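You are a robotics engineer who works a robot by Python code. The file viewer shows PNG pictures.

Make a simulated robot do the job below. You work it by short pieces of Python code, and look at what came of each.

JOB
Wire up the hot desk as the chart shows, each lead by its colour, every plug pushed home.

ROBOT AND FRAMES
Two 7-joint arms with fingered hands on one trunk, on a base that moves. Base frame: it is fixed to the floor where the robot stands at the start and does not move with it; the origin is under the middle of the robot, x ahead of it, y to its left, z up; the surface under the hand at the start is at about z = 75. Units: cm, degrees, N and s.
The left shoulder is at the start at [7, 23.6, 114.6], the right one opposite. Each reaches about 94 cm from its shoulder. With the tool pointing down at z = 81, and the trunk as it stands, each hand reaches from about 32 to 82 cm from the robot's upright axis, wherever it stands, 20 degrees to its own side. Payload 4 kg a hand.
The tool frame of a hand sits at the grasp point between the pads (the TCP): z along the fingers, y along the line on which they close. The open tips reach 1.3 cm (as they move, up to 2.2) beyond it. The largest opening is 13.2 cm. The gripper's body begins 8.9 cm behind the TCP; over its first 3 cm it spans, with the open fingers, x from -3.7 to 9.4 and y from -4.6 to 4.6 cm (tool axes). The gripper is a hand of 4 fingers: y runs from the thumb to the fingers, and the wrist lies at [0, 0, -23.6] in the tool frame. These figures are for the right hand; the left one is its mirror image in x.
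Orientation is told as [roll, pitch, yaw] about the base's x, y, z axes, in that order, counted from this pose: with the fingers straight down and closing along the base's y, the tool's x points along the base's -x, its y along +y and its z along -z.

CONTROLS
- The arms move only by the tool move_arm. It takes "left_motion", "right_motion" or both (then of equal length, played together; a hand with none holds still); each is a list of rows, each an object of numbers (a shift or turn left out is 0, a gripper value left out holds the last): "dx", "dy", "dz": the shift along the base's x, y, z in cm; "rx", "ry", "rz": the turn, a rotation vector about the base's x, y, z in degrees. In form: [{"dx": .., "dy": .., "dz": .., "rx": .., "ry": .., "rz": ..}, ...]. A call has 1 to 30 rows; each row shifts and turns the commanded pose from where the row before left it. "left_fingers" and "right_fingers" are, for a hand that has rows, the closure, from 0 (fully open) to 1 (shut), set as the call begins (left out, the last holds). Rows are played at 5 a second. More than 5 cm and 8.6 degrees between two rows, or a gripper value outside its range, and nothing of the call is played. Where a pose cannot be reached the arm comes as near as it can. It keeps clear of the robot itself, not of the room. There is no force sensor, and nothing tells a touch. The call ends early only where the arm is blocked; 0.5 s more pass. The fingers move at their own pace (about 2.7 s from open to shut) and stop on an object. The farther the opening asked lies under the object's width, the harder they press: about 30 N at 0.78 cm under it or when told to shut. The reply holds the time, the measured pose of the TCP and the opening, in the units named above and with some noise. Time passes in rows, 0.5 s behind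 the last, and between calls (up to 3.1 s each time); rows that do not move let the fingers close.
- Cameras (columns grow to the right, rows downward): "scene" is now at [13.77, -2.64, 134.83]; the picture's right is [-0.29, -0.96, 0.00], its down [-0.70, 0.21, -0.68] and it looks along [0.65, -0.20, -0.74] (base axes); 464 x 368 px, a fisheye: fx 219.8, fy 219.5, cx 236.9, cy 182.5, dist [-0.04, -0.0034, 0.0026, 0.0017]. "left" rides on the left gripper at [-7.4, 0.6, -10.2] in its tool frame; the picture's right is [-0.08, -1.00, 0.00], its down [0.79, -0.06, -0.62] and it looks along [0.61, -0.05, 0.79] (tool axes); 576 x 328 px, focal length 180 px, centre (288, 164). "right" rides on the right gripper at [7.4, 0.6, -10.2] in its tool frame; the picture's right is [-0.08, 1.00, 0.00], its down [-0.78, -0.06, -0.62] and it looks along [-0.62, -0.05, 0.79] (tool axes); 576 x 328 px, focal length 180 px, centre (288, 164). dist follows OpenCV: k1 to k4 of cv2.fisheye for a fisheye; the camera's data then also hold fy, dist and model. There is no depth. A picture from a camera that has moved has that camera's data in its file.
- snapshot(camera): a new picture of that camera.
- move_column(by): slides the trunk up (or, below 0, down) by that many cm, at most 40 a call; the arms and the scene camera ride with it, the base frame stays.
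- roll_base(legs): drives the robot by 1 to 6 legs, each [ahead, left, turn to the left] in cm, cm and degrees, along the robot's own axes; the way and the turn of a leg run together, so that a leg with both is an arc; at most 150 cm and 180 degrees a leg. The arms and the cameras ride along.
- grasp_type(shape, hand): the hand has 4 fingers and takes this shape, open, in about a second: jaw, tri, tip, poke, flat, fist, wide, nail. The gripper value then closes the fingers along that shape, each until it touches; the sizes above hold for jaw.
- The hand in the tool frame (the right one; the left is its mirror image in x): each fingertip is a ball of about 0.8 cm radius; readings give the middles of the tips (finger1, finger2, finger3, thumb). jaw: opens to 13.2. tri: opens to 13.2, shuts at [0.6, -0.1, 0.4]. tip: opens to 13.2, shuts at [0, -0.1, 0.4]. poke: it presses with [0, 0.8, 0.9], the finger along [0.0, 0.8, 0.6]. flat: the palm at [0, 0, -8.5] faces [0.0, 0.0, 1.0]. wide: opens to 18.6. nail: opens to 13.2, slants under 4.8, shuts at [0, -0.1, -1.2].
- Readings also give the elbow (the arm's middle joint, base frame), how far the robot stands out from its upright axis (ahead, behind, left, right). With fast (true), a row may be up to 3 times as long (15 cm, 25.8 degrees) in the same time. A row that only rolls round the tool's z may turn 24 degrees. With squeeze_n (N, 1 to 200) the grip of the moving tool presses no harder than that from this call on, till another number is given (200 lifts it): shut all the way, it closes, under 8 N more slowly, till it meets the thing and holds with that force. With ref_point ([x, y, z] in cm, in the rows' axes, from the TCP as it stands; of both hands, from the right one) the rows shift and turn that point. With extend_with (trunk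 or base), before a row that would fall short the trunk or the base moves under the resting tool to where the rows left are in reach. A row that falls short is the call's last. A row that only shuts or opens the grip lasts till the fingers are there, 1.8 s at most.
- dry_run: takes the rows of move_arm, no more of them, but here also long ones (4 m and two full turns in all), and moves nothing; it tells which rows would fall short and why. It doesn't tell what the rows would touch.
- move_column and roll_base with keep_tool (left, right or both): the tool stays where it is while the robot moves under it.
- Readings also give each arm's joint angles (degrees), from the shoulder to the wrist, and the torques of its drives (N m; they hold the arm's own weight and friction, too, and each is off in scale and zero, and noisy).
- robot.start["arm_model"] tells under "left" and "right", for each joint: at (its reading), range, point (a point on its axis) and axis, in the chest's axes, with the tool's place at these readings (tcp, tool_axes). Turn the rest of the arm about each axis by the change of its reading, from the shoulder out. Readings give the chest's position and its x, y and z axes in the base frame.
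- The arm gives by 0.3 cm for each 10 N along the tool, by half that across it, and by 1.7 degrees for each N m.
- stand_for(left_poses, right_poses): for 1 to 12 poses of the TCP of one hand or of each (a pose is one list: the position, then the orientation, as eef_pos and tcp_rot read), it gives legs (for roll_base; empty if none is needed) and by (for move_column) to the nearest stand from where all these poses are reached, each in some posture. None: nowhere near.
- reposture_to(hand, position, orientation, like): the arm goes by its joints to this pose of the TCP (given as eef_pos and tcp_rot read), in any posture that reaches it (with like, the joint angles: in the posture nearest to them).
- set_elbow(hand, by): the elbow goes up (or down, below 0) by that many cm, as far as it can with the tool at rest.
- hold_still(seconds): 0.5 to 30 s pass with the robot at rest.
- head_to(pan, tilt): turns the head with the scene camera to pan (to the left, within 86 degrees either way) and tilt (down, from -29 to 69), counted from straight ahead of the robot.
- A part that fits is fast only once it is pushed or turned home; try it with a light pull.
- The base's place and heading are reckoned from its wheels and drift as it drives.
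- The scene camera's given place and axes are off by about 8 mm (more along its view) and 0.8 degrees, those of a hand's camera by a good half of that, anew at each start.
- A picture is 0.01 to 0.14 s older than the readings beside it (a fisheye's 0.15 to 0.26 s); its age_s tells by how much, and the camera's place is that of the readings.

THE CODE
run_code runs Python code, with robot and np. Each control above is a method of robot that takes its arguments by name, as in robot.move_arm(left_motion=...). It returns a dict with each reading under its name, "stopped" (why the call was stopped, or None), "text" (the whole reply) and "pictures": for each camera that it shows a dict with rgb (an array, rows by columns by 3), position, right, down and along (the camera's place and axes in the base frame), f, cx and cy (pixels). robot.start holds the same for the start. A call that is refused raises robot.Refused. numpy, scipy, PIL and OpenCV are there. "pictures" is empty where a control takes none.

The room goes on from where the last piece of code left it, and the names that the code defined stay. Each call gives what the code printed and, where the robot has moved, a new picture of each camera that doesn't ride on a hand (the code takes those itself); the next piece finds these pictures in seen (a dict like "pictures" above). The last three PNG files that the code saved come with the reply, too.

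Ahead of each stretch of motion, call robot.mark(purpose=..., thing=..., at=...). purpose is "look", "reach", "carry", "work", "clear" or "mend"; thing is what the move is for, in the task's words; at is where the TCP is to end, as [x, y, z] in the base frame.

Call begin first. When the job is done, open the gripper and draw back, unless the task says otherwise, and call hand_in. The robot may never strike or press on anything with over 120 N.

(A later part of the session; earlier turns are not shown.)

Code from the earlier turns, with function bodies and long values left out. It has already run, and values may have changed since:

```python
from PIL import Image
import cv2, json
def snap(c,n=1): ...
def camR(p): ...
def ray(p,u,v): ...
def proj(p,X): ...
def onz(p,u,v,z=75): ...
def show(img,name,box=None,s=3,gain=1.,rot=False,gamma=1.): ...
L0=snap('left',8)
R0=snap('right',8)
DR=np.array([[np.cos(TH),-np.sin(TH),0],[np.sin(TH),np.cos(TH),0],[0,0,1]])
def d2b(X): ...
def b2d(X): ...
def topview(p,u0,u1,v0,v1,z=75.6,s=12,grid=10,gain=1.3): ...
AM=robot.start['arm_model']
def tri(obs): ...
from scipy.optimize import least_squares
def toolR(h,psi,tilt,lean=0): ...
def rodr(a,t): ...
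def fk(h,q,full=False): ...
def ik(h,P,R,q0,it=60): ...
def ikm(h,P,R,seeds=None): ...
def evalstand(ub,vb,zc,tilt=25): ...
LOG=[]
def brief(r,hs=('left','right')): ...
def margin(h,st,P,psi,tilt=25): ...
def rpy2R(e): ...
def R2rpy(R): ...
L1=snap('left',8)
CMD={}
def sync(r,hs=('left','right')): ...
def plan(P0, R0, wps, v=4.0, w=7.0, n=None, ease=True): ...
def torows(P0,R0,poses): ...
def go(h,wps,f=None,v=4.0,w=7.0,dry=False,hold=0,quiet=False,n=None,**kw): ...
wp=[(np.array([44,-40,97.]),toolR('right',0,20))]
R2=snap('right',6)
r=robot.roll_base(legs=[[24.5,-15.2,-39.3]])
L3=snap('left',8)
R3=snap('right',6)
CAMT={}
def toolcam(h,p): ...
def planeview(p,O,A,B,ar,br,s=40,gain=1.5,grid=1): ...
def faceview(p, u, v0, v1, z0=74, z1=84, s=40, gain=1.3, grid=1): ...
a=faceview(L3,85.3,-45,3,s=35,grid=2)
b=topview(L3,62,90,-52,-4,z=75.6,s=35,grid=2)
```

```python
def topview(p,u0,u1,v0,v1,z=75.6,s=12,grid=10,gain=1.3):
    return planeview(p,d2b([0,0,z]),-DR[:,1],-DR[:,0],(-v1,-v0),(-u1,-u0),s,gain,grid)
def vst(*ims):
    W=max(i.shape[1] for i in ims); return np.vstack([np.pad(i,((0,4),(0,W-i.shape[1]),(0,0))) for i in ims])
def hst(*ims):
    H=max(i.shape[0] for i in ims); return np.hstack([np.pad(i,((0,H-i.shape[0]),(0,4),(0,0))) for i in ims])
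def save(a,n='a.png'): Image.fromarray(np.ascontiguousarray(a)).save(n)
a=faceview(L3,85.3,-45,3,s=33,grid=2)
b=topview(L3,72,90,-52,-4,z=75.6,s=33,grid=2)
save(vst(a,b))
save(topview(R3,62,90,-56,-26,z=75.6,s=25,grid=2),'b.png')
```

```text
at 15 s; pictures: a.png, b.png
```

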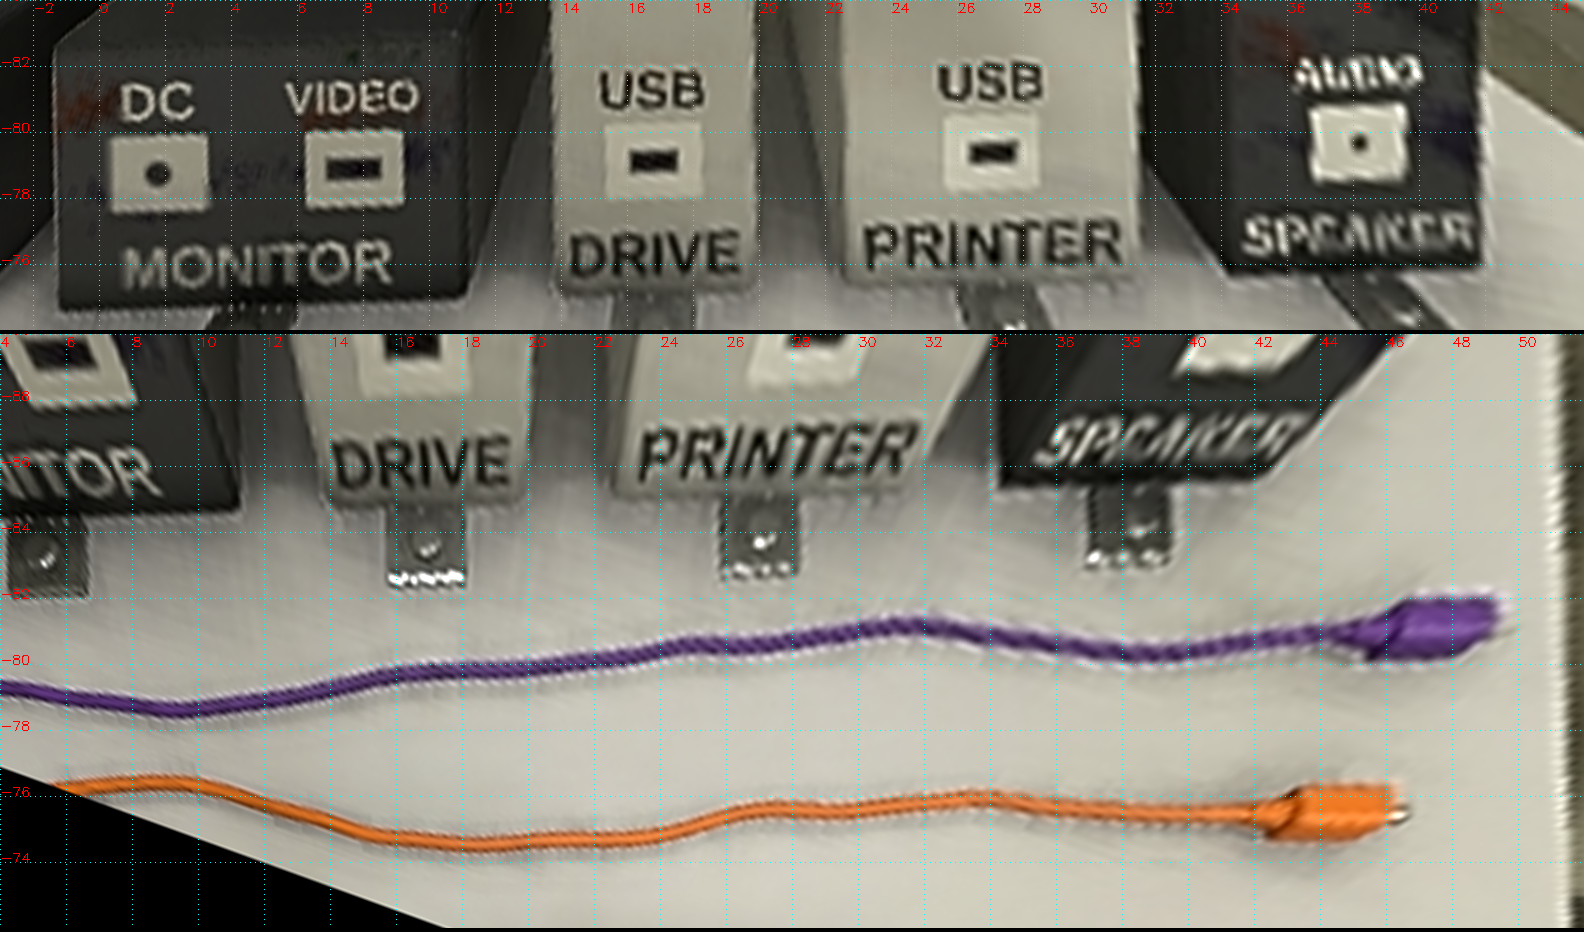

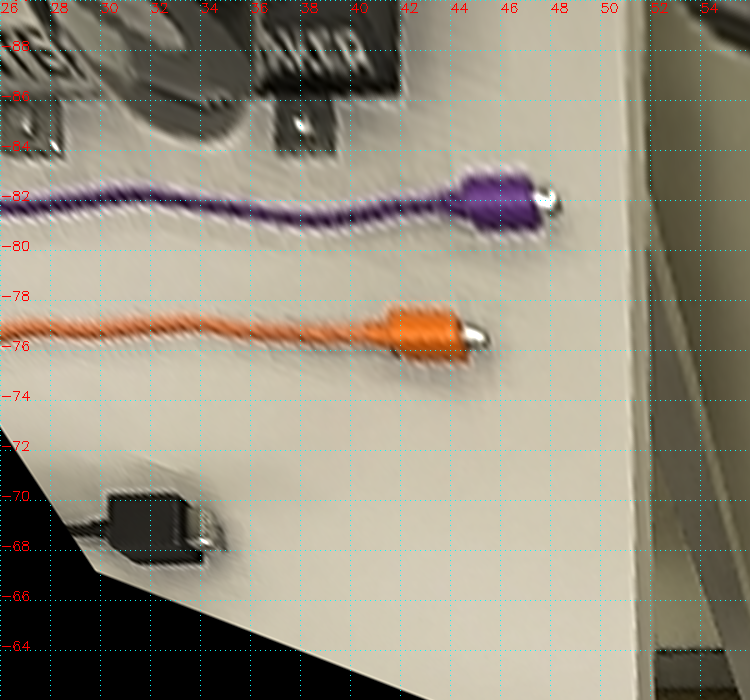

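```python
def W(h,P,psi,tilt=25,lean=0): return (d2b(P),DR@toolR(h,psi,tilt,lean))
VIEWS=[]
def view(h,n=8,tag=''):
    p=snap(h,n); p['h']=h; p['stand']=STAND; p['tag']=tag; VIEWS.append(p); return p
for p,h,s,t in [(L0,'left',0,'L0'),(R0,'right',0,'R0'),(L1,'left',0,'L1'),(R2,'right',0,'R2'),(L3,'left',1,'L3'),(R3,'right',1,'R3')]:
    p['h']=h; p['stand']=s; p['tag']=t; VIEWS.append(p)
STAND=1
x=robot.dry_run(left_motion=torows(*CMD['left'],[W('left',[73,-33,85],-55),W('left',[76,-41.5,80],-89),W('left',[76,-42,76.2],-89)])); print(x['text'])
robot.mark(purpose='reach',thing='orange lead, right plug',at=list(d2b([76,-42,76.2])))
r=go('left',[W('left',[73,-33,85],-55)],f=0.72)
r0=r
L4=view('left',tag='L4'); show(L4,'a.png',None,3,1.2,rot=True)
```

```text
left hand would fall short: row 2, 3 (row 2: the arm would meet the robot's body; short by 10.5 cm and 34.0 degrees; another posture of the arm reaches the last pose; with extend_with the robot looks for a place from which the rows are in reach)
left fingertips at the last pose, as now bent (base frame): [[46.9, -60.8, 76.1], [48.6, -64.4, 75.6], [45.5, -64.7, 78.1], [62.7, -69.5, 75.7]]
t 16.4 stopped None base [19.04, -22.35, -37.9] chest [19.17, -22.93, 128.47]
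  left pos(desk) [ 73.25 -33.03  84.79] rot [0.0, 24.9, 103.8] w 5.45 q [4.5, -8.3, -25.8, 106.3, -9.8, -89.5, -93.1]
  rows 6 err(desk) [ 0.25 -0.03 -0.21] 0.14
at 17 s; pictures: scene, a.png
```

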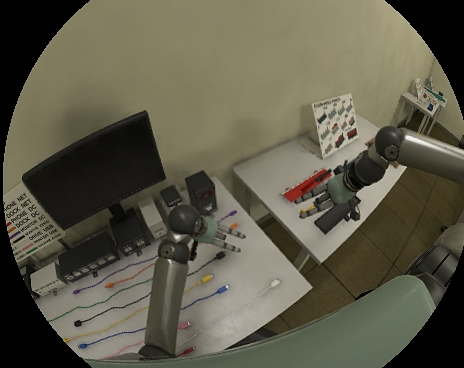

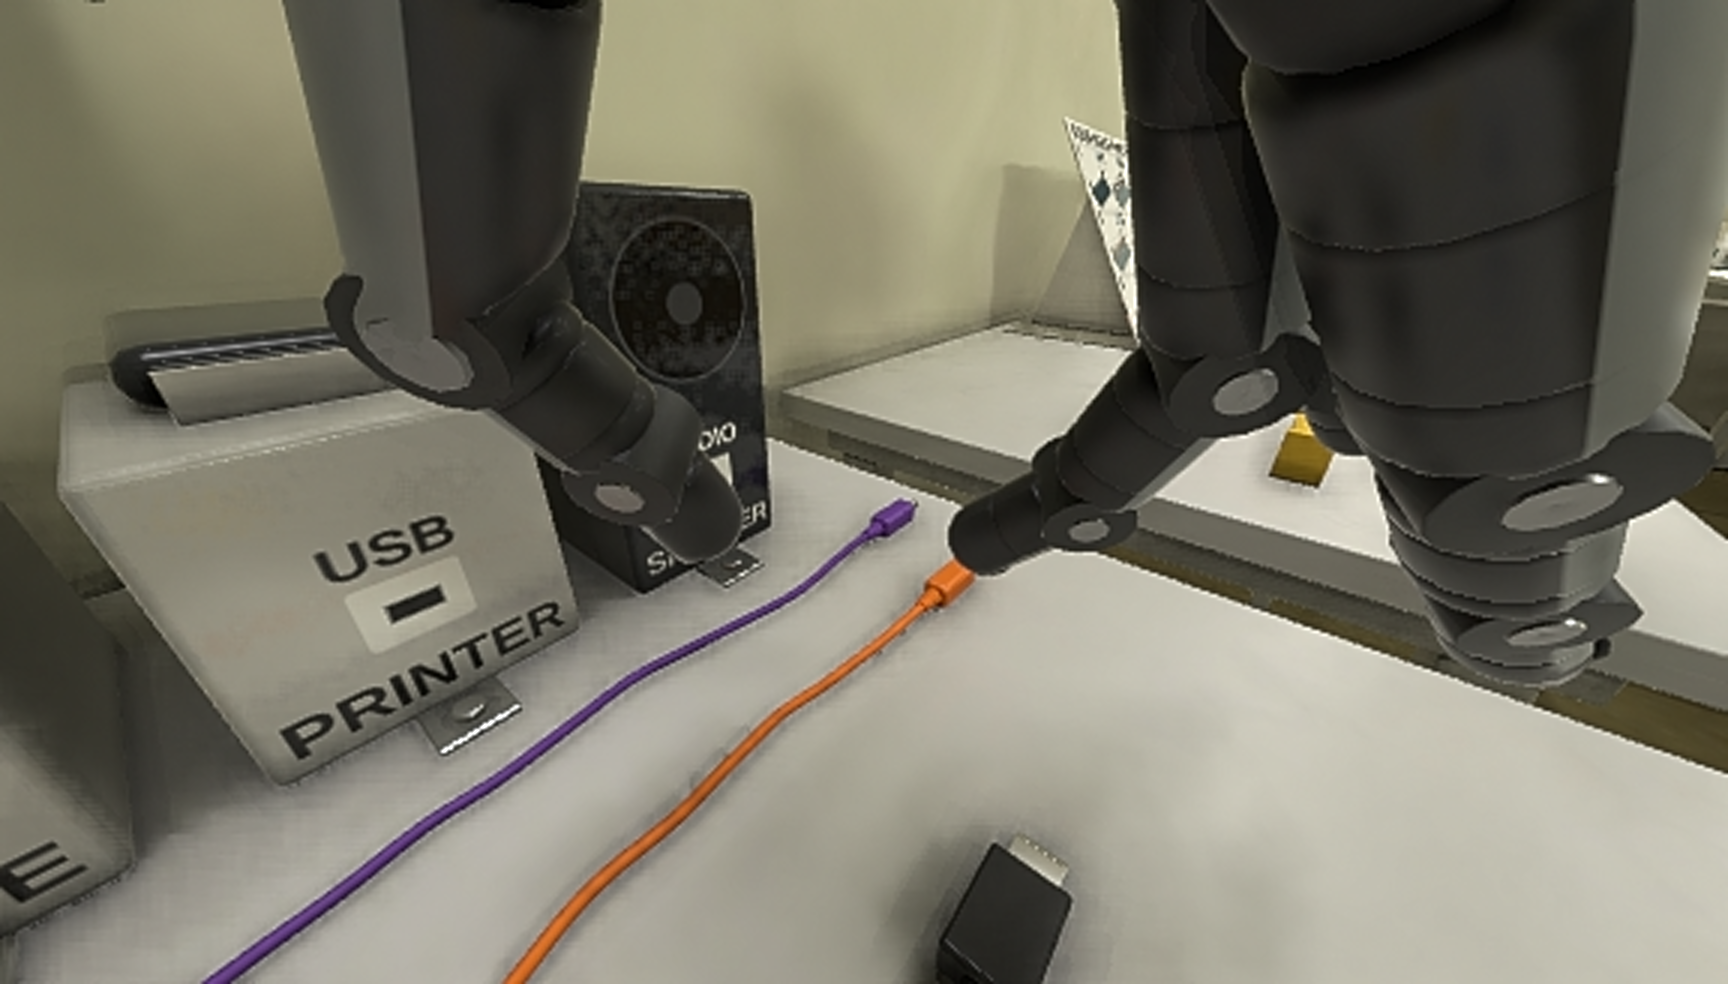

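```python
def chest(r): return np.array(r['chest position']),np.array(r['chest axes']).T
def swivel(h,P,R,q0,r,steps=14,d=8):
    c,A=chest(r); Pc=A.T@(P-c); Rc=A.T@R; rg=np.array(AM[h]['range']); out=[]
    def solve(q):
        for k in range(30):
            p,Rt,pts,axs=fk(h,q,True); e=np.r_[Pc-p,20*cv2.Rodrigues(Rc@Rt.T)[0].ravel()]; J=np.r_[np.cross(axs,p-pts).T,20*axs.T]
            dq=J.T@np.linalg.solve(J@J.T+0.1*np.eye(6),e); dq*=min(1,.3/max(1e-9,abs(dq).max())); q=q+np.degrees(dq)
        return q,J,pts,np.linalg.norm(e)
    q,J,pts,e=solve(np.array(q0,float))
    for sgn in (1,-1):
        qq=q.copy(); JJ=J; pn=None
        for k in range(steps):
            n=np.linalg.svd(JJ)[2][-1]
            n=n*(np.sign(n[2])*sgn if pn is None else np.sign(n@pn)); pn=n
            qq,JJ,pts,e=solve(qq+d*n/abs(n).max())
            m=np.min(np.minimum(qq-rg[:,0],rg[:,1]-qq))
            if m<-3: break
            out.append((sgn*(k+1),qq.round(0).tolist(),round(m),pts[3].round(0).tolist()))
    return sorted(out)
q=r['left_joint angles']; print(r['left_elbow'],fk('left',q,True)[2][3].round(0))
for nm,pp in [('now',CMD['left']),('orange',W('left',[76,-42,76.2],-89)),('purple',W('left',[79,-45,76.2],-89))]:
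    print(nm)
    for o in swivel('left',*pp,[30,0,-45,95,0,-85,-90],r,d=12): print('  ',o)
```

```text
[39.6, -16.7, 94.52] [ 12.  17. -34.]
now
   (-7, [15.0, -8.0, -44.0, 99.0, 80.0, -91.0, -163.0], 4, [18.0, 16.0, -32.0])
   (-6, [13.0, -8.0, -43.0, 101.0, 69.0, -91.0, -153.0], 15, [16.0, 17.0, -33.0])
   (-5, [11.0, -7.0, -41.0, 102.0, 57.0, -90.0, -143.0], 16, [15.0, 17.0, -33.0])
   (-4, [9.0, -7.0, -39.0, 104.0, 45.0, -90.0, -134.0], 16, [14.0, 18.0, -33.0])
   (-3, [7.0, -7.0, -36.0, 105.0, 33.0, -90.0, -125.0], 16, [14.0, 18.0, -34.0])
   (-2, [6.0, -7.0, -34.0, 106.0, 21.0, -90.0, -116.0], 16, [13.0, 18.0, -34.0])
   (-1, [5.0, -7.0, -31.0, 106.0, 9.0, -89.0, -107.0], 16, [12.0, 18.0, -34.0])
   (1, [5.0, -9.0, -25.0, 106.0, -15.0, -90.0, -89.0], 14, [12.0, 17.0, -34.0])
   (2, [5.0, -10.0, -22.0, 105.0, -27.0, -90.0, -80.0], 13, [13.0, 17.0, -34.0])
   (3, [6.0, -11.0, -19.0, 104.0, -39.0, -90.0, -71.0], 12, [13.0, 16.0, -33.0])
   (4, [7.0, -12.0, -16.0, 103.0, -51.0, -90.0, -61.0], 11, [14.0, 16.0, -33.0])
   (5, [8.0, -13.0, -14.0, 102.0, -63.0, -91.0, -52.0], 10, [15.0, 15.0, -33.0])
   (6, [10.0, -15.0, -11.0, 100.0, -75.0, -91.0, -42.0], 8, [16.0, 14.0, -32.0])
   (7, [12.0, -16.0, -9.0, 97.0, -87.0, -92.0, -32.0], -3, [17.0, 13.0, -32.0])
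orange
   (-14, [90.0, -10.0, -148.0, 70.0, -10.0, 8.0, 22.0], -1, [41.0, 16.0, -3.0])
   (-13, [85.0, -4.0, -136.0, 69.0, -20.0, 6.0, 11.0], 11, [41.0, 19.0, -5.0])
   (-12, [80.0, -0.0, -124.0, 68.0, -30.0, 3.0, 1.0], 23, [41.0, 21.0, -8.0])
   (-11, [74.0, 3.0, -112.0, 66.0, -38.0, -2.0, -9.0], 26, [40.0, 22.0, -11.0])
   (-10, [68.0, 5.0, -100.0, 65.0, -45.0, -8.0, -18.0], 28, [39.0, 23.0, -14.0])
   (-9, [62.0, 5.0, -89.0, 63.0, -51.0, -15.0, -26.0], 28, [37.0, 24.0, -16.0])
   (-8, [55.0, 5.0, -77.0, 62.0, -55.0, -22.0, -35.0], 28, [36.0, 24.0, -19.0])
   (-7, [49.0, 3.0, -65.0, 60.0, -58.0, -30.0, -43.0], 26, [34.0, 23.0, -22.0])
   (-6, [43.0, 1.0, -53.0, 60.0, -60.0, -39.0, -52.0], 24, [32.0, 22.0, -24.0])
   (-5, [37.0, -3.0, -40.0, 59.0, -61.0, -49.0, -63.0], 20, [30.0, 20.0, -26.0])
   (-4, [32.0, -7.0, -29.0, 60.0, -58.0, -58.0, -74.0], 16, [27.0, 18.0, -28.0])
   (-3, [28.0, -10.0, -21.0, 62.0, -53.0, -65.0, -85.0], 13, [25.0, 16.0, -29.0])
   (-2, [24.0, -14.0, -16.0, 64.0, -46.0, -70.0, -96.0], 9, [23.0, 14.0, -29.0])
   (-1, [21.0, -17.0, -12.0, 66.0, -37.0, -74.0, -108.0], 6, [22.0, 13.0, -30.0])
   (1, [17.0, -22.0, -10.0, 70.0, -16.0, -77.0, -132.0], 1, [19.0, 10.0, -29.0])
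   (2, [17.0, -24.0, -9.0, 70.0, -4.0, -78.0, -144.0], -1, [19.0, 9.0, -29.0])
purple
   (-13, [85.0, -12.0, -144.0, 56.0, -14.0, 16.0, 17.0], 3, [40.0, 14.0, -5.0])
   (-12, [81.0, -9.0, -132.0, 55.0, -25.0, 13.0, 6.0], 14, [40.0, 16.0, -7.0])
   (-11, [76.0, -6.0, -121.0, 53.0, -34.0, 9.0, -5.0], 17, [40.0, 17.0, -10.0])
   (-10, [72.0, -4.0, -109.0, 50.0, -41.0, 3.0, -16.0], 19, [39.0, 18.0, -12.0])
   (-9, [67.0, -3.0, -97.0, 48.0, -47.0, -3.0, -25.0], 20, [38.0, 18.0, -14.0])
   (-8, [62.0, -3.0, -85.0, 46.0, -52.0, -11.0, -35.0], 20, [37.0, 19.0, -16.0])
   (-7, [57.0, -4.0, -73.0, 44.0, -55.0, -19.0, -44.0], 19, [36.0, 18.0, -18.0])
   (-6, [53.0, -5.0, -61.0, 43.0, -56.0, -28.0, -53.0], 18, [35.0, 18.0, -19.0])
   (-5, [48.0, -6.0, -49.0, 43.0, -56.0, -38.0, -63.0], 17, [34.0, 17.0, -21.0])
   (-4, [43.0, -9.0, -36.0, 45.0, -54.0, -48.0, -74.0], 14, [32.0, 16.0, -23.0])
   (-3, [38.0, -12.0, -26.0, 47.0, -49.0, -57.0, -85.0], 11, [30.0, 15.0, -25.0])
   (-2, [34.0, -15.0, -19.0, 50.0, -43.0, -63.0, -96.0], 8, [28.0, 14.0, -26.0])
   (-1, [31.0, -18.0, -14.0, 52.0, -34.0, -68.0, -108.0], 5, [26.0, 12.0, -26.0])
   (1, [27.0, -23.0, -8.0, 56.0, -14.0, -72.0, -132.0], 0, [24.0, 10.0, -27.0])
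   (2, [26.0, -26.0, -6.0, 57.0, -3.0, -73.0, -144.0], -3, [23.0, 8.0, -27.0])
at 17 s; pictures: none, as the robot has not moved
```

```python
def tcpd(h,q,r):
    c,A=chest(r); p,R=fk(h,q); return b2d(c+A@p),DR.T@A@R
def ikb(h,pose,q0,r):
    c,A=chest(r); return ik(h,A.T@(pose[0]-c),A.T@pose[1],q0)
pre=W('left',[75.5,-41,82],-89)
for o in swivel('left',*pre,[55,5,-77,70,-55,-22,-35],r,steps=4,d=12): print('  ',o)
q1,e,m=ikb('left',pre,[55,5,-77,70,-55,-22,-35],r); print(q1.round(),e,m)
q0=np.array(r['left_joint angles'])
for s in np.linspace(0,1,9):
    p,R=tcpd('left',q0+(q1-q0)*s,r); print(round(s,2),p.round(1),'z axis',R[:,2].round(2),'y',R[:,1].round(2))
for nm,pp in [('ins22',W('left',[82,24,79],0)),('ins-2',W('left',[82,-2,79],0))]:
    print(nm)
    for o in swivel('left',*pp,[55,40,-77,90,-55,-22,-35],r,steps=7,d=14): print('  ',o)
```

```text
(-4, [87.0, 4.0, -121.0, 79.0, -34.0, 1.0, 4.0], 26, [41.0, 24.0, -4.0])
   (-3, [80.0, 8.0, -109.0, 77.0, -43.0, -4.0, -4.0], 31, [41.0, 25.0, -7.0])
   (-2, [73.0, 9.0, -97.0, 76.0, -51.0, -10.0, -12.0], 32, [40.0, 26.0, -11.0])
   (-1, [65.0, 10.0, -85.0, 74.0, -57.0, -17.0, -19.0], 27, [38.0, 26.0, -14.0])
   (1, [51.0, 6.0, -62.0, 71.0, -68.0, -33.0, -33.0], 16, [35.0, 25.0, -20.0])
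   (2, [45.0, 3.0, -50.0, 69.0, -72.0, -42.0, -40.0], 12, [33.0, 23.0, -23.0])
   (3, [39.0, -1.0, -38.0, 68.0, -75.0, -52.0, -48.0], 9, [31.0, 21.0, -25.0])
   (4, [34.0, -7.0, -26.0, 68.0, -76.0, -62.0, -56.0], 8, [28.0, 18.0, -27.0])
[ 66.  10. -86.  74. -57. -16. -19.] 1.7495085916501026e-14 27.2046946345148
0.0 [ 73.1 -32.9  85.1] z axis [ 0.24 -0.35 -0.91] y [-0.82 -0.57  0.  ]
0.12 [ 74.8 -39.7  88.7] z axis [ 0.35 -0.46 -0.82] y [-0.86 -0.5  -0.09]
0.25 [ 74.5 -45.7  91.5] z axis [ 0.38 -0.57 -0.73] y [-0.9  -0.42 -0.15]
0.38 [ 72.9 -50.1  92.7] z axis [ 0.35 -0.65 -0.67] y [-0.93 -0.31 -0.19]
0.5 [ 71.1 -52.6  92.1] z axis [ 0.28 -0.71 -0.65] y [-0.96 -0.19 -0.2 ]
0.62 [ 69.9 -52.9  89.9] z axis [ 0.19 -0.71 -0.68] y [-0.98 -0.08 -0.19]
0.75 [ 70.1 -51.   86.9] z axis [ 0.11 -0.66 -0.75] y [-0.99  0.   -0.14]
0.88 [ 72.  -46.9  84. ] z axis [ 0.04 -0.56 -0.83] y [-1.    0.03 -0.08]
1.0 [ 75.5 -41.   82. ] z axis [ 0.01 -0.42 -0.91] y [-1.   -0.02  0.  ]
ins22
   (-5, [97.0, 87.0, -141.0, 107.0, -25.0, -24.0, 25.0], 6, [11.0, 58.0, -2.0])
   (-4, [84.0, 88.0, -127.0, 107.0, -25.0, -24.0, 24.0], 20, [10.0, 58.0, -2.0])
   (-3, [70.0, 88.0, -113.0, 107.0, -26.0, -24.0, 24.0], 34, [10.0, 58.0, -2.0])
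   (-2, [57.0, 88.0, -99.0, 107.0, -26.0, -24.0, 24.0], 37, [10.0, 58.0, -3.0])
   (-1, [43.0, 88.0, -85.0, 107.0, -27.0, -24.0, 23.0], 37, [10.0, 58.0, -3.0])
   (1, [16.0, 88.0, -57.0, 107.0, -27.0, -24.0, 23.0], 37, [9.0, 58.0, -3.0])
   (2, [2.0, 88.0, -43.0, 107.0, -28.0, -24.0, 22.0], 37, [9.0, 58.0, -3.0])
   (3, [-11.0, 87.0, -29.0, 107.0, -29.0, -25.0, 22.0], 37, [9.0, 58.0, -4.0])
   (4, [-23.0, 85.0, -14.0, 107.0, -31.0, -25.0, 20.0], 37, [8.0, 58.0, -5.0])
   (5, [-30.0, 79.0, -3.0, 107.0, -35.0, -27.0, 16.0], 36, [6.0, 58.0, -7.0])
   (6, [-30.0, 69.0, 7.0, 106.0, -44.0, -31.0, 9.0], 36, [3.0, 56.0, -12.0])
   (7, [-26.0, 55.0, 16.0, 105.0, -54.0, -37.0, -1.0], 30, [1.0, 53.0, -19.0])
ins-2
   (-6, [98.0, 36.0, -146.0, 112.0, -36.0, -36.0, 83.0], 1, [36.0, 43.0, 2.0])
   (-5, [90.0, 44.0, -133.0, 112.0, -43.0, -39.0, 76.0], 14, [33.0, 46.0, -2.0])
   (-4, [81.0, 49.0, -119.0, 111.0, -49.0, -42.0, 70.0], 28, [31.0, 48.0, -5.0])
   (-3, [71.0, 53.0, -105.0, 111.0, -54.0, -45.0, 65.0], 30, [29.0, 49.0, -9.0])
   (-2, [60.0, 54.0, -92.0, 110.0, -58.0, -48.0, 61.0], 26, [26.0, 50.0, -11.0])
   (-1, [49.0, 54.0, -78.0, 110.0, -61.0, -51.0, 56.0], 23, [24.0, 50.0, -14.0])
   (1, [29.0, 49.0, -50.0, 109.0, -69.0, -58.0, 46.0], 15, [20.0, 48.0, -20.0])
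   (2, [20.0, 44.0, -36.0, 108.0, -72.0, -62.0, 40.0], 12, [18.0, 47.0, -24.0])
   (3, [12.0, 37.0, -23.0, 108.0, -75.0, -68.0, 31.0], 9, [15.0, 44.0, -27.0])
   (4, [6.0, 28.0, -11.0, 108.0, -75.0, -74.0, 19.0], 9, [13.0, 39.0, -30.0])
   (5, [2.0, 21.0, -3.0, 109.0, -69.0, -78.0, 5.0], 15, [11.0, 36.0, -32.0])
   (6, [-1.0, 17.0, -0.0, 110.0, -59.0, -80.0, -9.0], 25, [9.0, 34.0, -33.0])
   (7, [-4.0, 15.0, 1.0, 111.0, -47.0, -81.0, -22.0], 33, [8.0, 32.0, -34.0])
at 17 s; pictures: none, as the robot has not moved
```

```python
r=robot.reposture_to(hand='left',position=list(pre[0]),orientation=list(R2rpy(pre[1])),like=list(q1)); brief(r,('left',)); sync(r,('left',))
L5=view('left',tag='L5'); show(L5,'a.png',None,3,1.2,rot=True)
print(r['left_fingertips'])
seq=[W('left',[76,-42,76.2],-89),W('left',[74,-38,84],-80),W('left',[68,-10,88],-40),W('left',[72,22,82],0),W('left',[83,24,79],0),W('left',[74,22,88],-10),W('left',[72,-20,88],-60),W('left',[78,-45,80],-89),W('left',[78.5,-45,76.2],-89),W('left',[76,-35,84],-70),W('left',[74,-3,81],0),W('left',[83,-2,79],0)]
def drypath(h,seq):
    x=robot.dry_run(**{h+'_motion':torows(*CMD[h],seq)}); print(x['text'].split('\n')[0])
drypath('left',seq)
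```

```text
t 19.7 stopped None base [19.05, -22.35, -37.9] chest [19.1, -22.96, 128.43]
  left pos(desk) [ 75.4  -40.96  81.97] rot [-0.1, 24.9, 69.6] w 3.77 q [65.7, 10.1, -85.7, 75.4, -57.5, -17.0, -18.4]
[[-2.28, 10.24, -1.25], [-0.01, 2.63, 0.49], [2.31, 10.32, -1.23], [0.0, -2.89, 0.39]]
every row is in reach
at 20 s; pictures: scene, a.png
```

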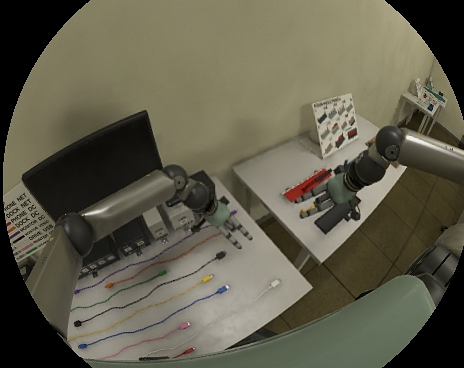

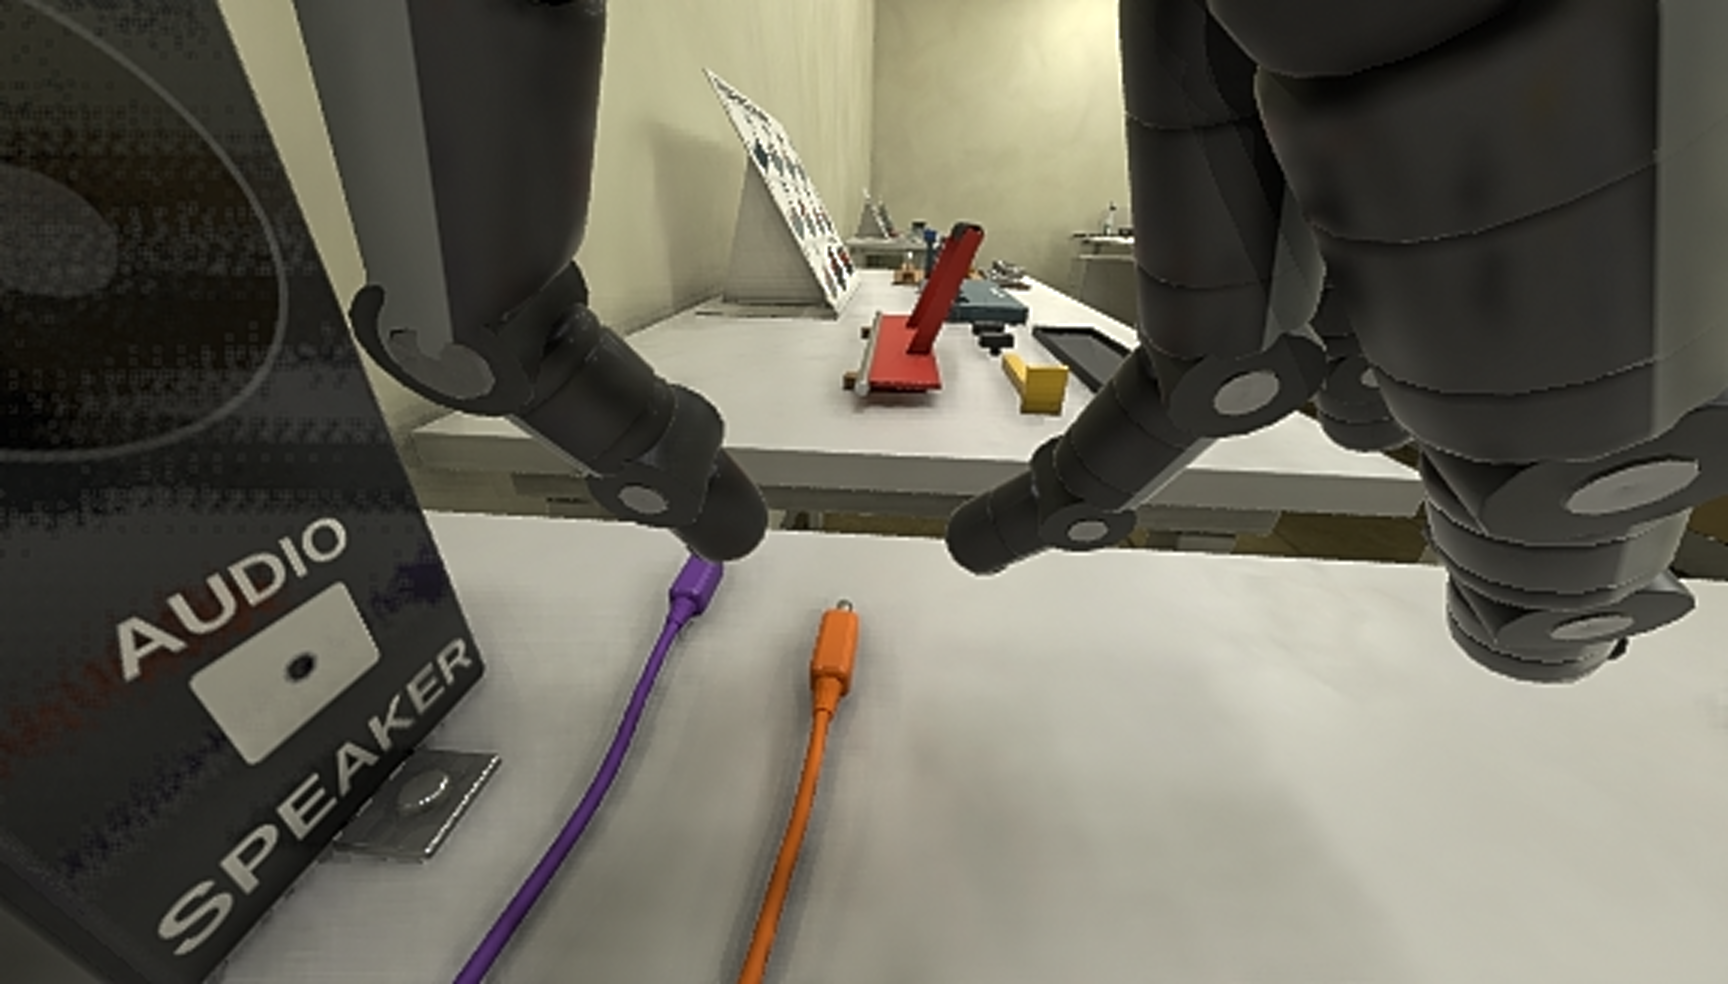

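```python
for p in VIEWS:
    if 'fixed' not in p: p['cx']-=0.5; p['cy']-=0.5; p['fixed']=True
def view(h,n=8,tag=''):
    p=snap(h,n); p['h']=h; p['stand']=STAND; p['tag']=tag; p['cx']-=.5; p['cy']-=.5; p['fixed']=True; VIEWS.append(p); return p
def crop(p,c,half,s,gain=1.5,lines=(),pts=(),rot=True):
    hx,hy=(half,half) if np.isscalar(half) else half
    x0,y0=c[0]-hx,c[1]-hy
    M=np.array([[1/s,0,x0],[0,1/s,y0]],float)
    a=cv2.warpAffine(p['rgb'].astype(np.float32),M,(int(2*hx*s),int(2*hy*s)),flags=cv2.INTER_CUBIC|cv2.WARP_INVERSE_MAP)
    a=np.ascontiguousarray(np.clip(a*gain,0,255).astype(np.uint8))
    for L,col in lines:
        cv2.polylines(a,[np.round((np.asarray(L)-[x0,y0])*s*16).astype(np.int32)],False,col,1,cv2.LINE_AA,4)
    for q,col in pts:
        cv2.circle(a,tuple(np.round((np.asarray(q)-[x0,y0])*s).astype(int).tolist()),2,col,-1)
    return a[::-1,::-1] if rot else a
def ballout(p,X,rad):
    d=np.array(X)-p['position']; D=np.linalg.norm(d); d/=D; a=np.cross(d,[0.1,.2,1]); a/=np.linalg.norm(a); b=np.cross(d,a)
    t=np.linspace(0,2*np.pi,50); al=np.arcsin(rad/D)
    return proj(p,p['position']+np.cos(al)*d+np.sin(al)*(np.cos(t)[:,None]*a+np.sin(t)[:,None]*b))
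tipsL=[(L1,[[-2.31,10.22,-1.05],[-0.02,7.37,0.49],[0.04,-7.63,0.37]]),(L5,[[-2.28,10.26,-1.24],[-0.01,2.63,0.49],[0.0,-2.89,0.39]])]
rowsI=[]
for p,T in tipsL:
    q=toolcam('left',p)
    rowsI.append(hst(*[crop(q,proj(q,X),35,7,2,[(ballout(q,X,0.8),(0,255,0))]) for X in T]))
save(vst(*rowsI))
```

```text
at 20 s; pictures: a.png
```

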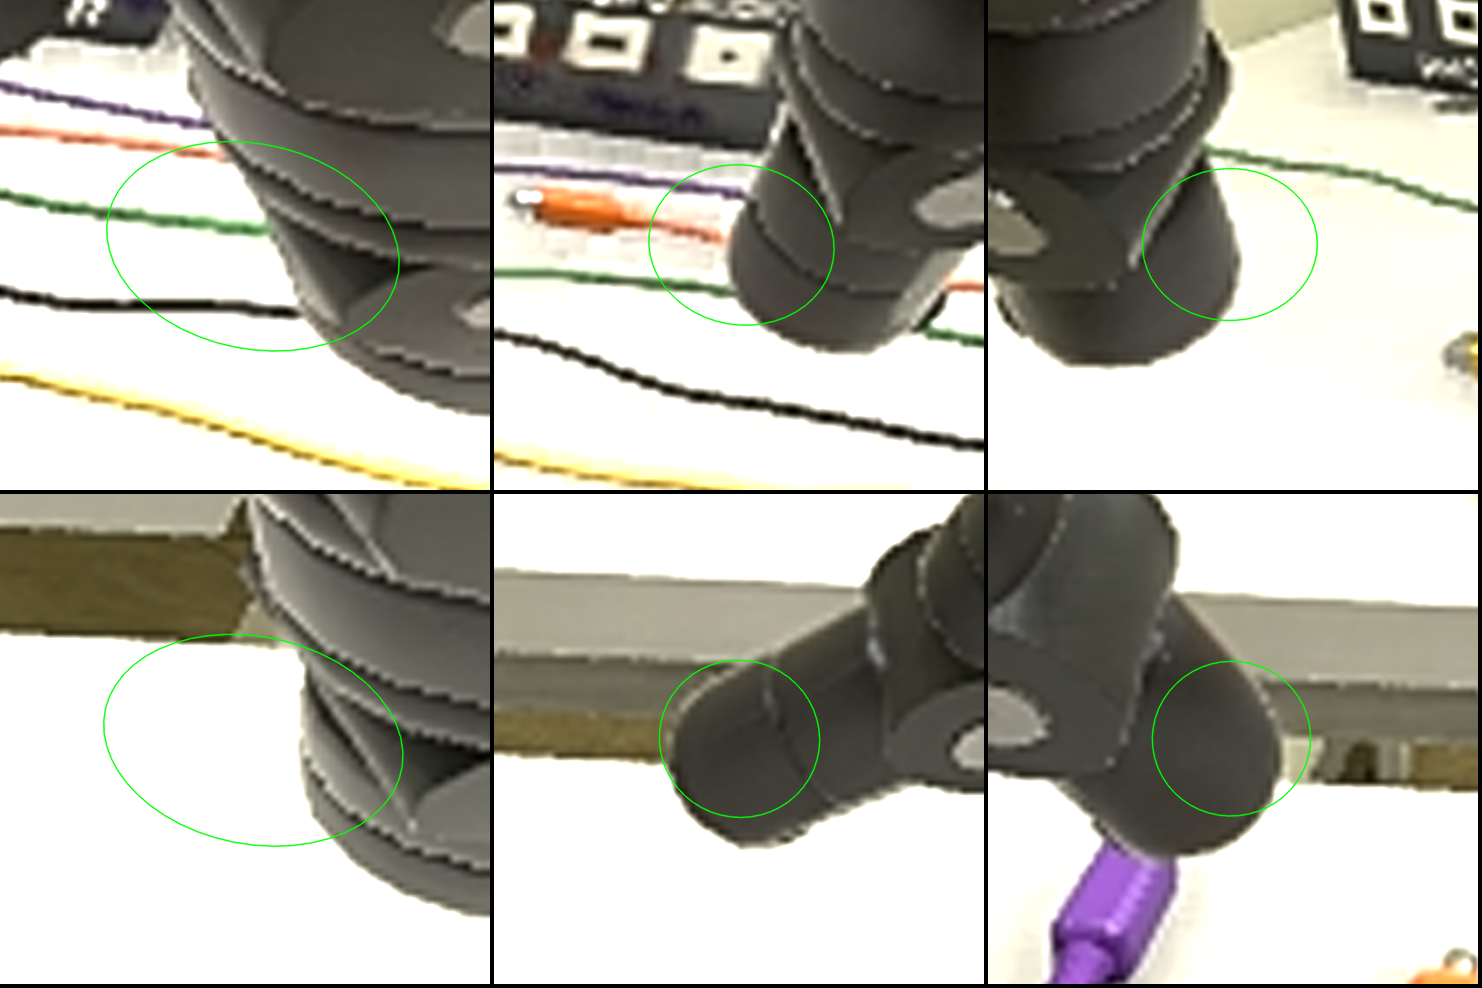

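```python
from scipy.ndimage import gaussian_filter, map_coordinates
EXT={'left':np.zeros(6),'right':np.zeros(6)}      # camera-frame rotvec(deg), shift(cm)
ST={0:np.array([-21.3,0,0.]),1:np.array([-21.3,0,0.])}  # desk frame in base: heading, ox, oy
def cam(p,ext=None,st=None):
    # corrected camera, expressed in the DESK frame
    e=(EXT if ext is None else ext)[p['h']]; s=(ST if st is None else st)[p['stand']]
    if '_R' not in p: p['_R']=camR(p)
    R=p['_R']; C=p['position']+R@e[3:]; R=R@cv2.Rodrigues(np.radians(e[:3]))[0]
    D=rodr(np.array([0,0,1.]),np.radians(s[0]))
    return D.T@(C-[s[1],s[2],0]),D.T@R
def pj(c,X):
    x=(np.asarray(X,float)-c[0])@c[1]; return np.stack([287.5+180*x[...,0]/x[...,2],163.5+180*x[...,1]/x[...,2]],-1)
def rays(c,uv):
    uv=np.asarray(uv,float); return np.stack([(uv[...,0]-287.5)/180,(uv[...,1]-163.5)/180,np.ones(uv.shape[:-1])],-1)@c[1].T
def hit(c,uv,ax,val):
    d=rays(c,uv); return c[0]+d*((val-c[0][ax])/d[...,ax])[...,None]
def tcam(h,ext=None):
    e=(EXT if ext is None else ext)[h]; C,R=CAMT[h]; return C+R@e[3:],R@cv2.Rodrigues(np.radians(e[:3]))[0]
# nominal mount from the sheet + readings
def nominal(h):
    acc=[]
    for rr,p in ([(robot.start,L0),(r,L5)] if h=='left' else [(robot.start,R0),(LOG[-3],R3)]):
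        Rt=rpy2R(rr[h+'_tcp_rot']); acc.append((Rt.T@(p['position']-np.array(rr[h+'_eef_pos'])),Rt.T@camR(p))); print(h,acc[-1][0].round(2),acc[-1][1].T.round(3).tolist())
nominal('left'); nominal('right')
def mk(sx):
    al=np.array([-0.615*sx,-0.047,0.787]); al/=np.linalg.norm(al); ri=np.array([-0.077,0.997*sx,0.]); ri-=al*(ri@al); ri/=np.linalg.norm(ri)
    return np.array([7.4*sx,0.58,-10.19]),np.array([ri,np.cross(al,ri),al]).T
CAMT={'left':mk(-1),'right':mk(1)}; print(CAMT)
HOLE=dict(dc=('c',0.37),au=('c',0.27),usb=('r',0.70,0.32),vid=('r',0.82,0.33),net=('r',0.68,0.5))
SOCK=dict(phNET=(65.5,'net'),phPC=(60.5,'net'),phDC=(55.5,'dc'),blNET=(48,'net'),blA=(43,'dc'),blB=(38.5,'dc'),blC=(34,'dc'),dkNET=(27,'net'),dkDC=(22.5,'dc'),dkVID=(18,'vid'),dkA=(13.5,'usb'),dkB=(9,'usb'),dkAU=(4.5,'au'),moDC=(-2,'dc'),moVID=(-8,'vid'),drive=(-17,'usb'),printer=(-27,'usb'),speaker=(-38,'au'))
LM={k:np.array([85.3,v[0],79.]) for k,v in SOCK.items()}
rot3=lambda X,Y:(575.33-X/3,327.33-Y/3)
non3=lambda X,Y:(X/3-.33,Y/3-.33)
OBS={}
def addobs(p,f,d,w=0.4):
    for k,xy in d.items(): OBS[(p['tag'],k)]=(p,np.array(f(*xy)),w)
addobs(L3,rot3,dict(moDC=(264,727),moVID=(434,689),drive=(650,641),printer=(844,599),speaker=(1011,562),cone=(1031,440),spBR=(1050,604),spBL=(953,625),prBL=(768,668),prBR=(912,640)))
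addobs(L4,rot3,dict(printer=(415,604),cone=(685,304),spBR=(770,533),spBL=(641,594),prBL=(284,786),prBR=(579,632)))
addobs(L5,rot3,dict(speaker=(301,666),spBR=(484,673)))
addobs(L1,non3,dict(phNET=(1107,588),phPC=(1071,583),phDC=(1034,578),blNET=(971,571),blA=(935,567),blB=(897,563),blC=(858,559),dkNET=(790,551),dkDC=(746,546),dkVID=(700,541),dkA=(653,536),dkB=(603,530),dkAU=(552,524),moVID=(372,503)))
addobs(R0,non3,dict(speaker=(475,465),drive=(707,514),moVID=(793,535),moDC=(847,546),dkAU=(921,561),dkB=(960,570),dkA=(998,578),dkVID=(1035,586),dkDC=(1071,595),dkNET=(1106,602)))
LM.update(cone=np.array([85.3,-38,86.]),spBR=np.array([85.3,-42,75.]),spBL=np.array([85.3,-34,75.]),prBL=np.array([85.3,-22.5,75.]),prBR=np.array([85.3,-31.5,75.]))
show(R2,'a.png',None,3,1.3,rot=True)
```

```text
left [ -7.41   0.63 -10.12] [[-0.078, -0.997, -0.001], [0.785, -0.061, -0.617], [0.615, -0.048, 0.787]]
left [ -7.33   0.45 -10.36] [[-0.078, -0.997, 0.002], [0.784, -0.062, -0.617], [0.615, -0.047, 0.787]]
right [  7.31   0.52 -10.2 ] [[-0.076, 0.997, -0.001], [-0.784, -0.061, -0.618], [-0.616, -0.046, 0.786]]
right [  7.38   0.63 -10.24] [[-0.08, 0.997, 0.002], [-0.786, -0.062, -0.615], [-0.613, -0.051, 0.788]]
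{'left': (array([ -7.4 ,   0.58, -10.19]), array([[-7.66972870e-02,  7.84740722e-01,  6.15060586e-01],
       [-9.97054348e-01, -6.06068562e-02, -4.70046302e-02],
       [ 3.90441066e-04, -6.16853960e-01,  7.87077531e-01]])), 'right': (array([  7.4 ,   0.58, -10.19]), array([[-7.66972870e-02, -7.84740722e-01, -6.15060586e-01],
       [ 9.97054348e-01, -6.06068562e-02, -4.70046302e-02],
       [-3.90441066e-04, -6.16853960e-01,  7.87077531e-01]]))}
at 20 s; pictures: a.png
```

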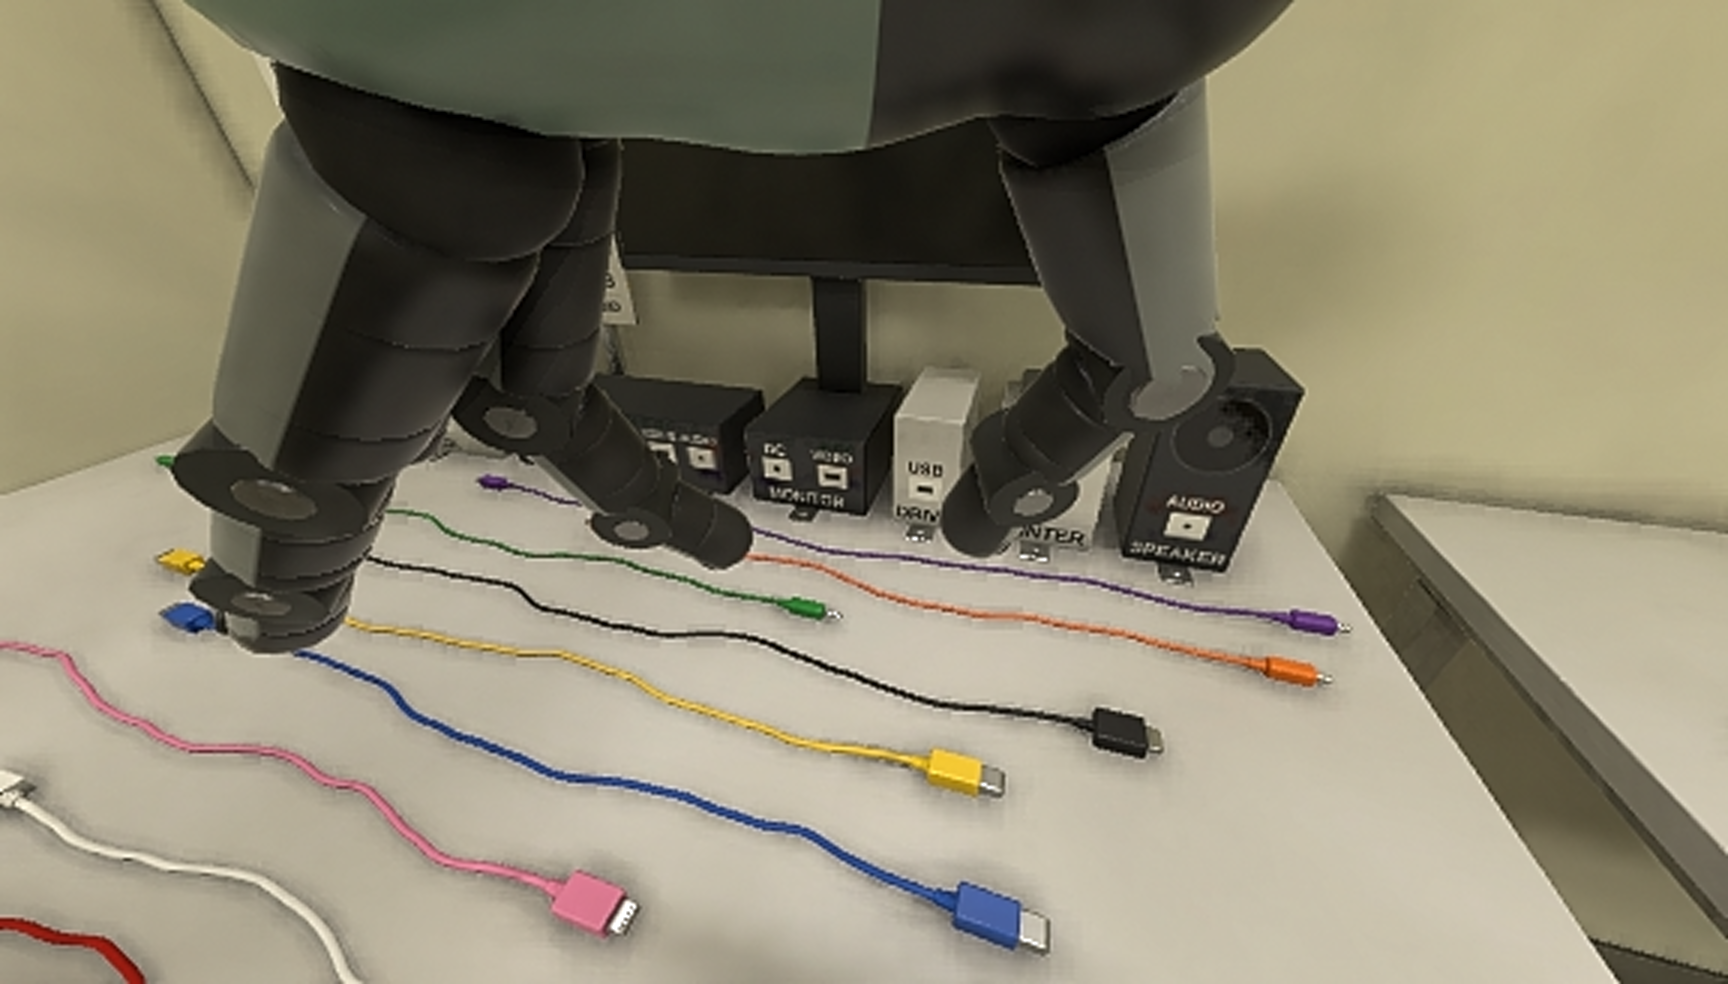

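```python
addobs(R2,rot3,dict(speaker=(1187,526),drive=(925,489),moVID=(832,477),moDC=(777,468),dkAU=(701,458),cone=(1220,437),spBR=(1227,571),spbFL=(1162,582),spbFR=(1193,585)))
addobs(L3,rot3,dict(prbFL=(838,686),prbFR=(875,677),spbFL=(1005,641),spbFR=(1038,634)))
addobs(L4,rot3,dict(prbFL=(442,755),prbFR=(522,707),spbFL=(727,586),spbFR=(763,564)))
addobs(L5,rot3,dict(spbFL=(426,861),spbFR=(501,757)))
addobs(R3,lambda X,Y:(575.25-X/2,327.25-Y/2),dict(printer=(106,416)))
LM.update(prbFL=np.array([83,-26,75.1]),prbFR=np.array([83,-28,75.1]),spbFL=np.array([83,-37,75.1]),spbFR=np.array([83,-39,75.1]))
UF=85.3
TIPOBS=[]   # (hand, centre in tool, kind, outline px)
TIPR={'f':0.8,'t':0.8}
def ba(verbose=True,face_w=10.):
    keys=sorted({k for (_,k) in OBS}); stands=sorted(ST)
    x0=np.r_[EXT['left'],EXT['right'],np.concatenate([ST[s] for s in stands]),np.concatenate([LM[k] for k in keys]),TIPR['f'],TIPR['t']]
    byv={}
    for (t,k),(p,uv,w) in OBS.items(): byv.setdefault(t,[p,[],[],[]]); byv[t][1].append(keys.index(k)); byv[t][2].append(uv); byv[t][3].append(w)
    nv=len(byv); x0=np.r_[x0,np.zeros(6*nv)]
    def un(x):
        ext={'left':x[:6],'right':x[6:12]}; st={s:x[12+3*i:15+3*i] for i,s in enumerate(stands)}; o=12+3*len(stands)
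        return ext,st,x[o:o+3*len(keys)].reshape(-1,3),x[o+3*len(keys):o+3*len(keys)+2],x[o+3*len(keys)+2:].reshape(-1,6)
    face=[i for i,k in enumerate(keys) if k in SOCK or k in('cone','spBR','spBL','prBL','prBR') or k.startswith('F_')]
    def f(x,rep=False):
        ext,st,X,tr,dv=un(x); res=[]
        for j,(t,(p,idx,uv,w)) in enumerate(byv.items()):
            c=cam(p,ext,st); c=(c[0]+dv[j,3:],c[1]@cv2.Rodrigues(np.radians(dv[j,:3]))[0])
            e=pj(c,X[idx])-np.array(uv); res.append((e/np.array(w)[:,None]).ravel())
            if rep: print(t,len(idx),'rms',np.sqrt((e**2).mean()).round(2),'max',keys[idx[np.abs(e).max(1).argmax()]],np.abs(e).max().round(2),'dv',dv[j].round(2))
        res.append((dv/np.array([.04,.04,.04,.03,.03,.03])).ravel())
        for h in ext: res.append(ext[h]/np.array([.5,.5,.5,.4,.4,1.]))
        res.append((X[face,0]-UF)*face_w); res.append([(X[keys.index('moDC'),1]+2)*100])
        for h,C,kind,uv in TIPOBS:
            c=tcam(h,ext); d=rays(c,uv); d/=np.linalg.norm(d,axis=1)[:,None]
            e=np.linalg.norm(np.cross(d,np.array(C)-c[0]),axis=1)-tr[0 if kind=='f' else 1]
            res.append(e/0.08/np.sqrt(len(e)/3))
            if rep: print('tip',h,kind,C,e.mean().round(3),e.std().round(3))
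        res.append((tr-0.8)/0.15)
        return np.concatenate(res)
    s=least_squares(f,x0,loss='soft_l1',f_scale=2.)
    ext,st,X,tr,dv=un(s.x); EXT.update({k:v.copy() for k,v in ext.items()}); ST.update({k:v.copy() for k,v in st.items()}); LM.update({k:X[i].copy() for i,k in enumerate(keys)}); TIPR['f'],TIPR['t']=tr
    sd=np.sqrt(np.diag(np.linalg.pinv(s.jac.T@s.jac)))
    if verbose:
        f(s.x,True)
        print('EXT L',EXT['left'].round(2),'+-',sd[:6].round(2)); print('EXT R',EXT['right'].round(2),'+-',sd[6:12].round(2)); print({k:v.round(2).tolist() for k,v in ST.items()},TIPR)
    return s
def showlm(keys=None): print({k:LM[k].round(2).tolist() for k in (keys or LM)})
s=ba(); showlm()
```

```text
L3 14 rms 0.47 max prBL 1.43 dv [ 0.    0.01 -0.01 -0.    0.   -0.01]
L4 10 rms 0.54 max spBR 1.89 dv [-0.02 -0.    0.01  0.01 -0.01  0.04]
L5 4 rms 0.23 max spbFR 0.35 dv [ 0.01 -0.   -0.01 -0.01  0.01 -0.02]
L1 14 rms 0.08 max moVID 0.26 dv [ 0.01  0.    0.    0.   -0.   -0.01]
R0 10 rms 0.18 max moVID 0.47 dv [ 0.01  0.01  0.01 -0.01  0.   -0.  ]
R2 9 rms 0.39 max spBR 0.86 dv [-0.01 -0.01 -0.    0.01 -0.    0.01]
R3 1 rms 0.16 max printer 0.2 dv [ 0.01 -0.01 -0.01 -0.   -0.   -0.01]
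EXT L [ 0.1   0.52  0.45 -0.36 -0.11  1.67] +- [0.27 0.35 0.2  0.14 0.26 0.18]
EXT R [-0.41 -0.33 -0.53 -0.44 -0.11 -0.31] +- [0.3  0.27 0.2  0.38 0.28 0.24]
{0: [-20.65, -0.3, -2.3], 1: [-19.84, -0.93, -3.05]} {'f': np.float64(0.8), 't': np.float64(0.8000000000000002)}
{'phNET': [85.3, 67.36, 79.03], 'phPC': [85.3, 62.28, 78.93], 'phDC': [85.3, 57.25, 78.84], 'blNET': [85.3, 49.12, 78.87], 'blA': [85.3, 44.71, 78.89], 'blB': [85.3, 40.23, 78.94], 'blC': [85.3, 35.81, 78.99], 'dkNET': [85.31, 28.47, 78.96], 'dkDC': [85.32, 24.01, 79.0], 'dkVID': [85.29, 19.52, 78.99], 'dkA': [85.3, 15.11, 79.01], 'dkB': [85.3, 10.64, 79.01], 'dkAU': [85.3, 6.25, 78.98], 'moDC': [85.32, -2.0, 78.97], 'moVID': [85.25, -7.64, 79.03], 'drive': [85.29, -16.36, 78.99], 'printer': [85.26, -26.39, 79.02], 'speaker': [85.3, -37.54, 78.97], 'cone': [85.28, -37.52, 86.87], 'spBR': [85.38, -41.32, 74.87], 'spBL': [85.27, -33.54, 75.14], 'prBL': [85.36, -22.07, 75.05], 'prBR': [85.26, -30.71, 74.89], 'prbFL': [83.0, -25.26, 75.05], 'prbFR': [83.51, -27.68, 74.55], 'spbFL': [83.02, -36.21, 74.9], 'spbFR': [82.99, -38.6, 74.97]}
at 20 s; pictures: none, as the robot has not moved
```

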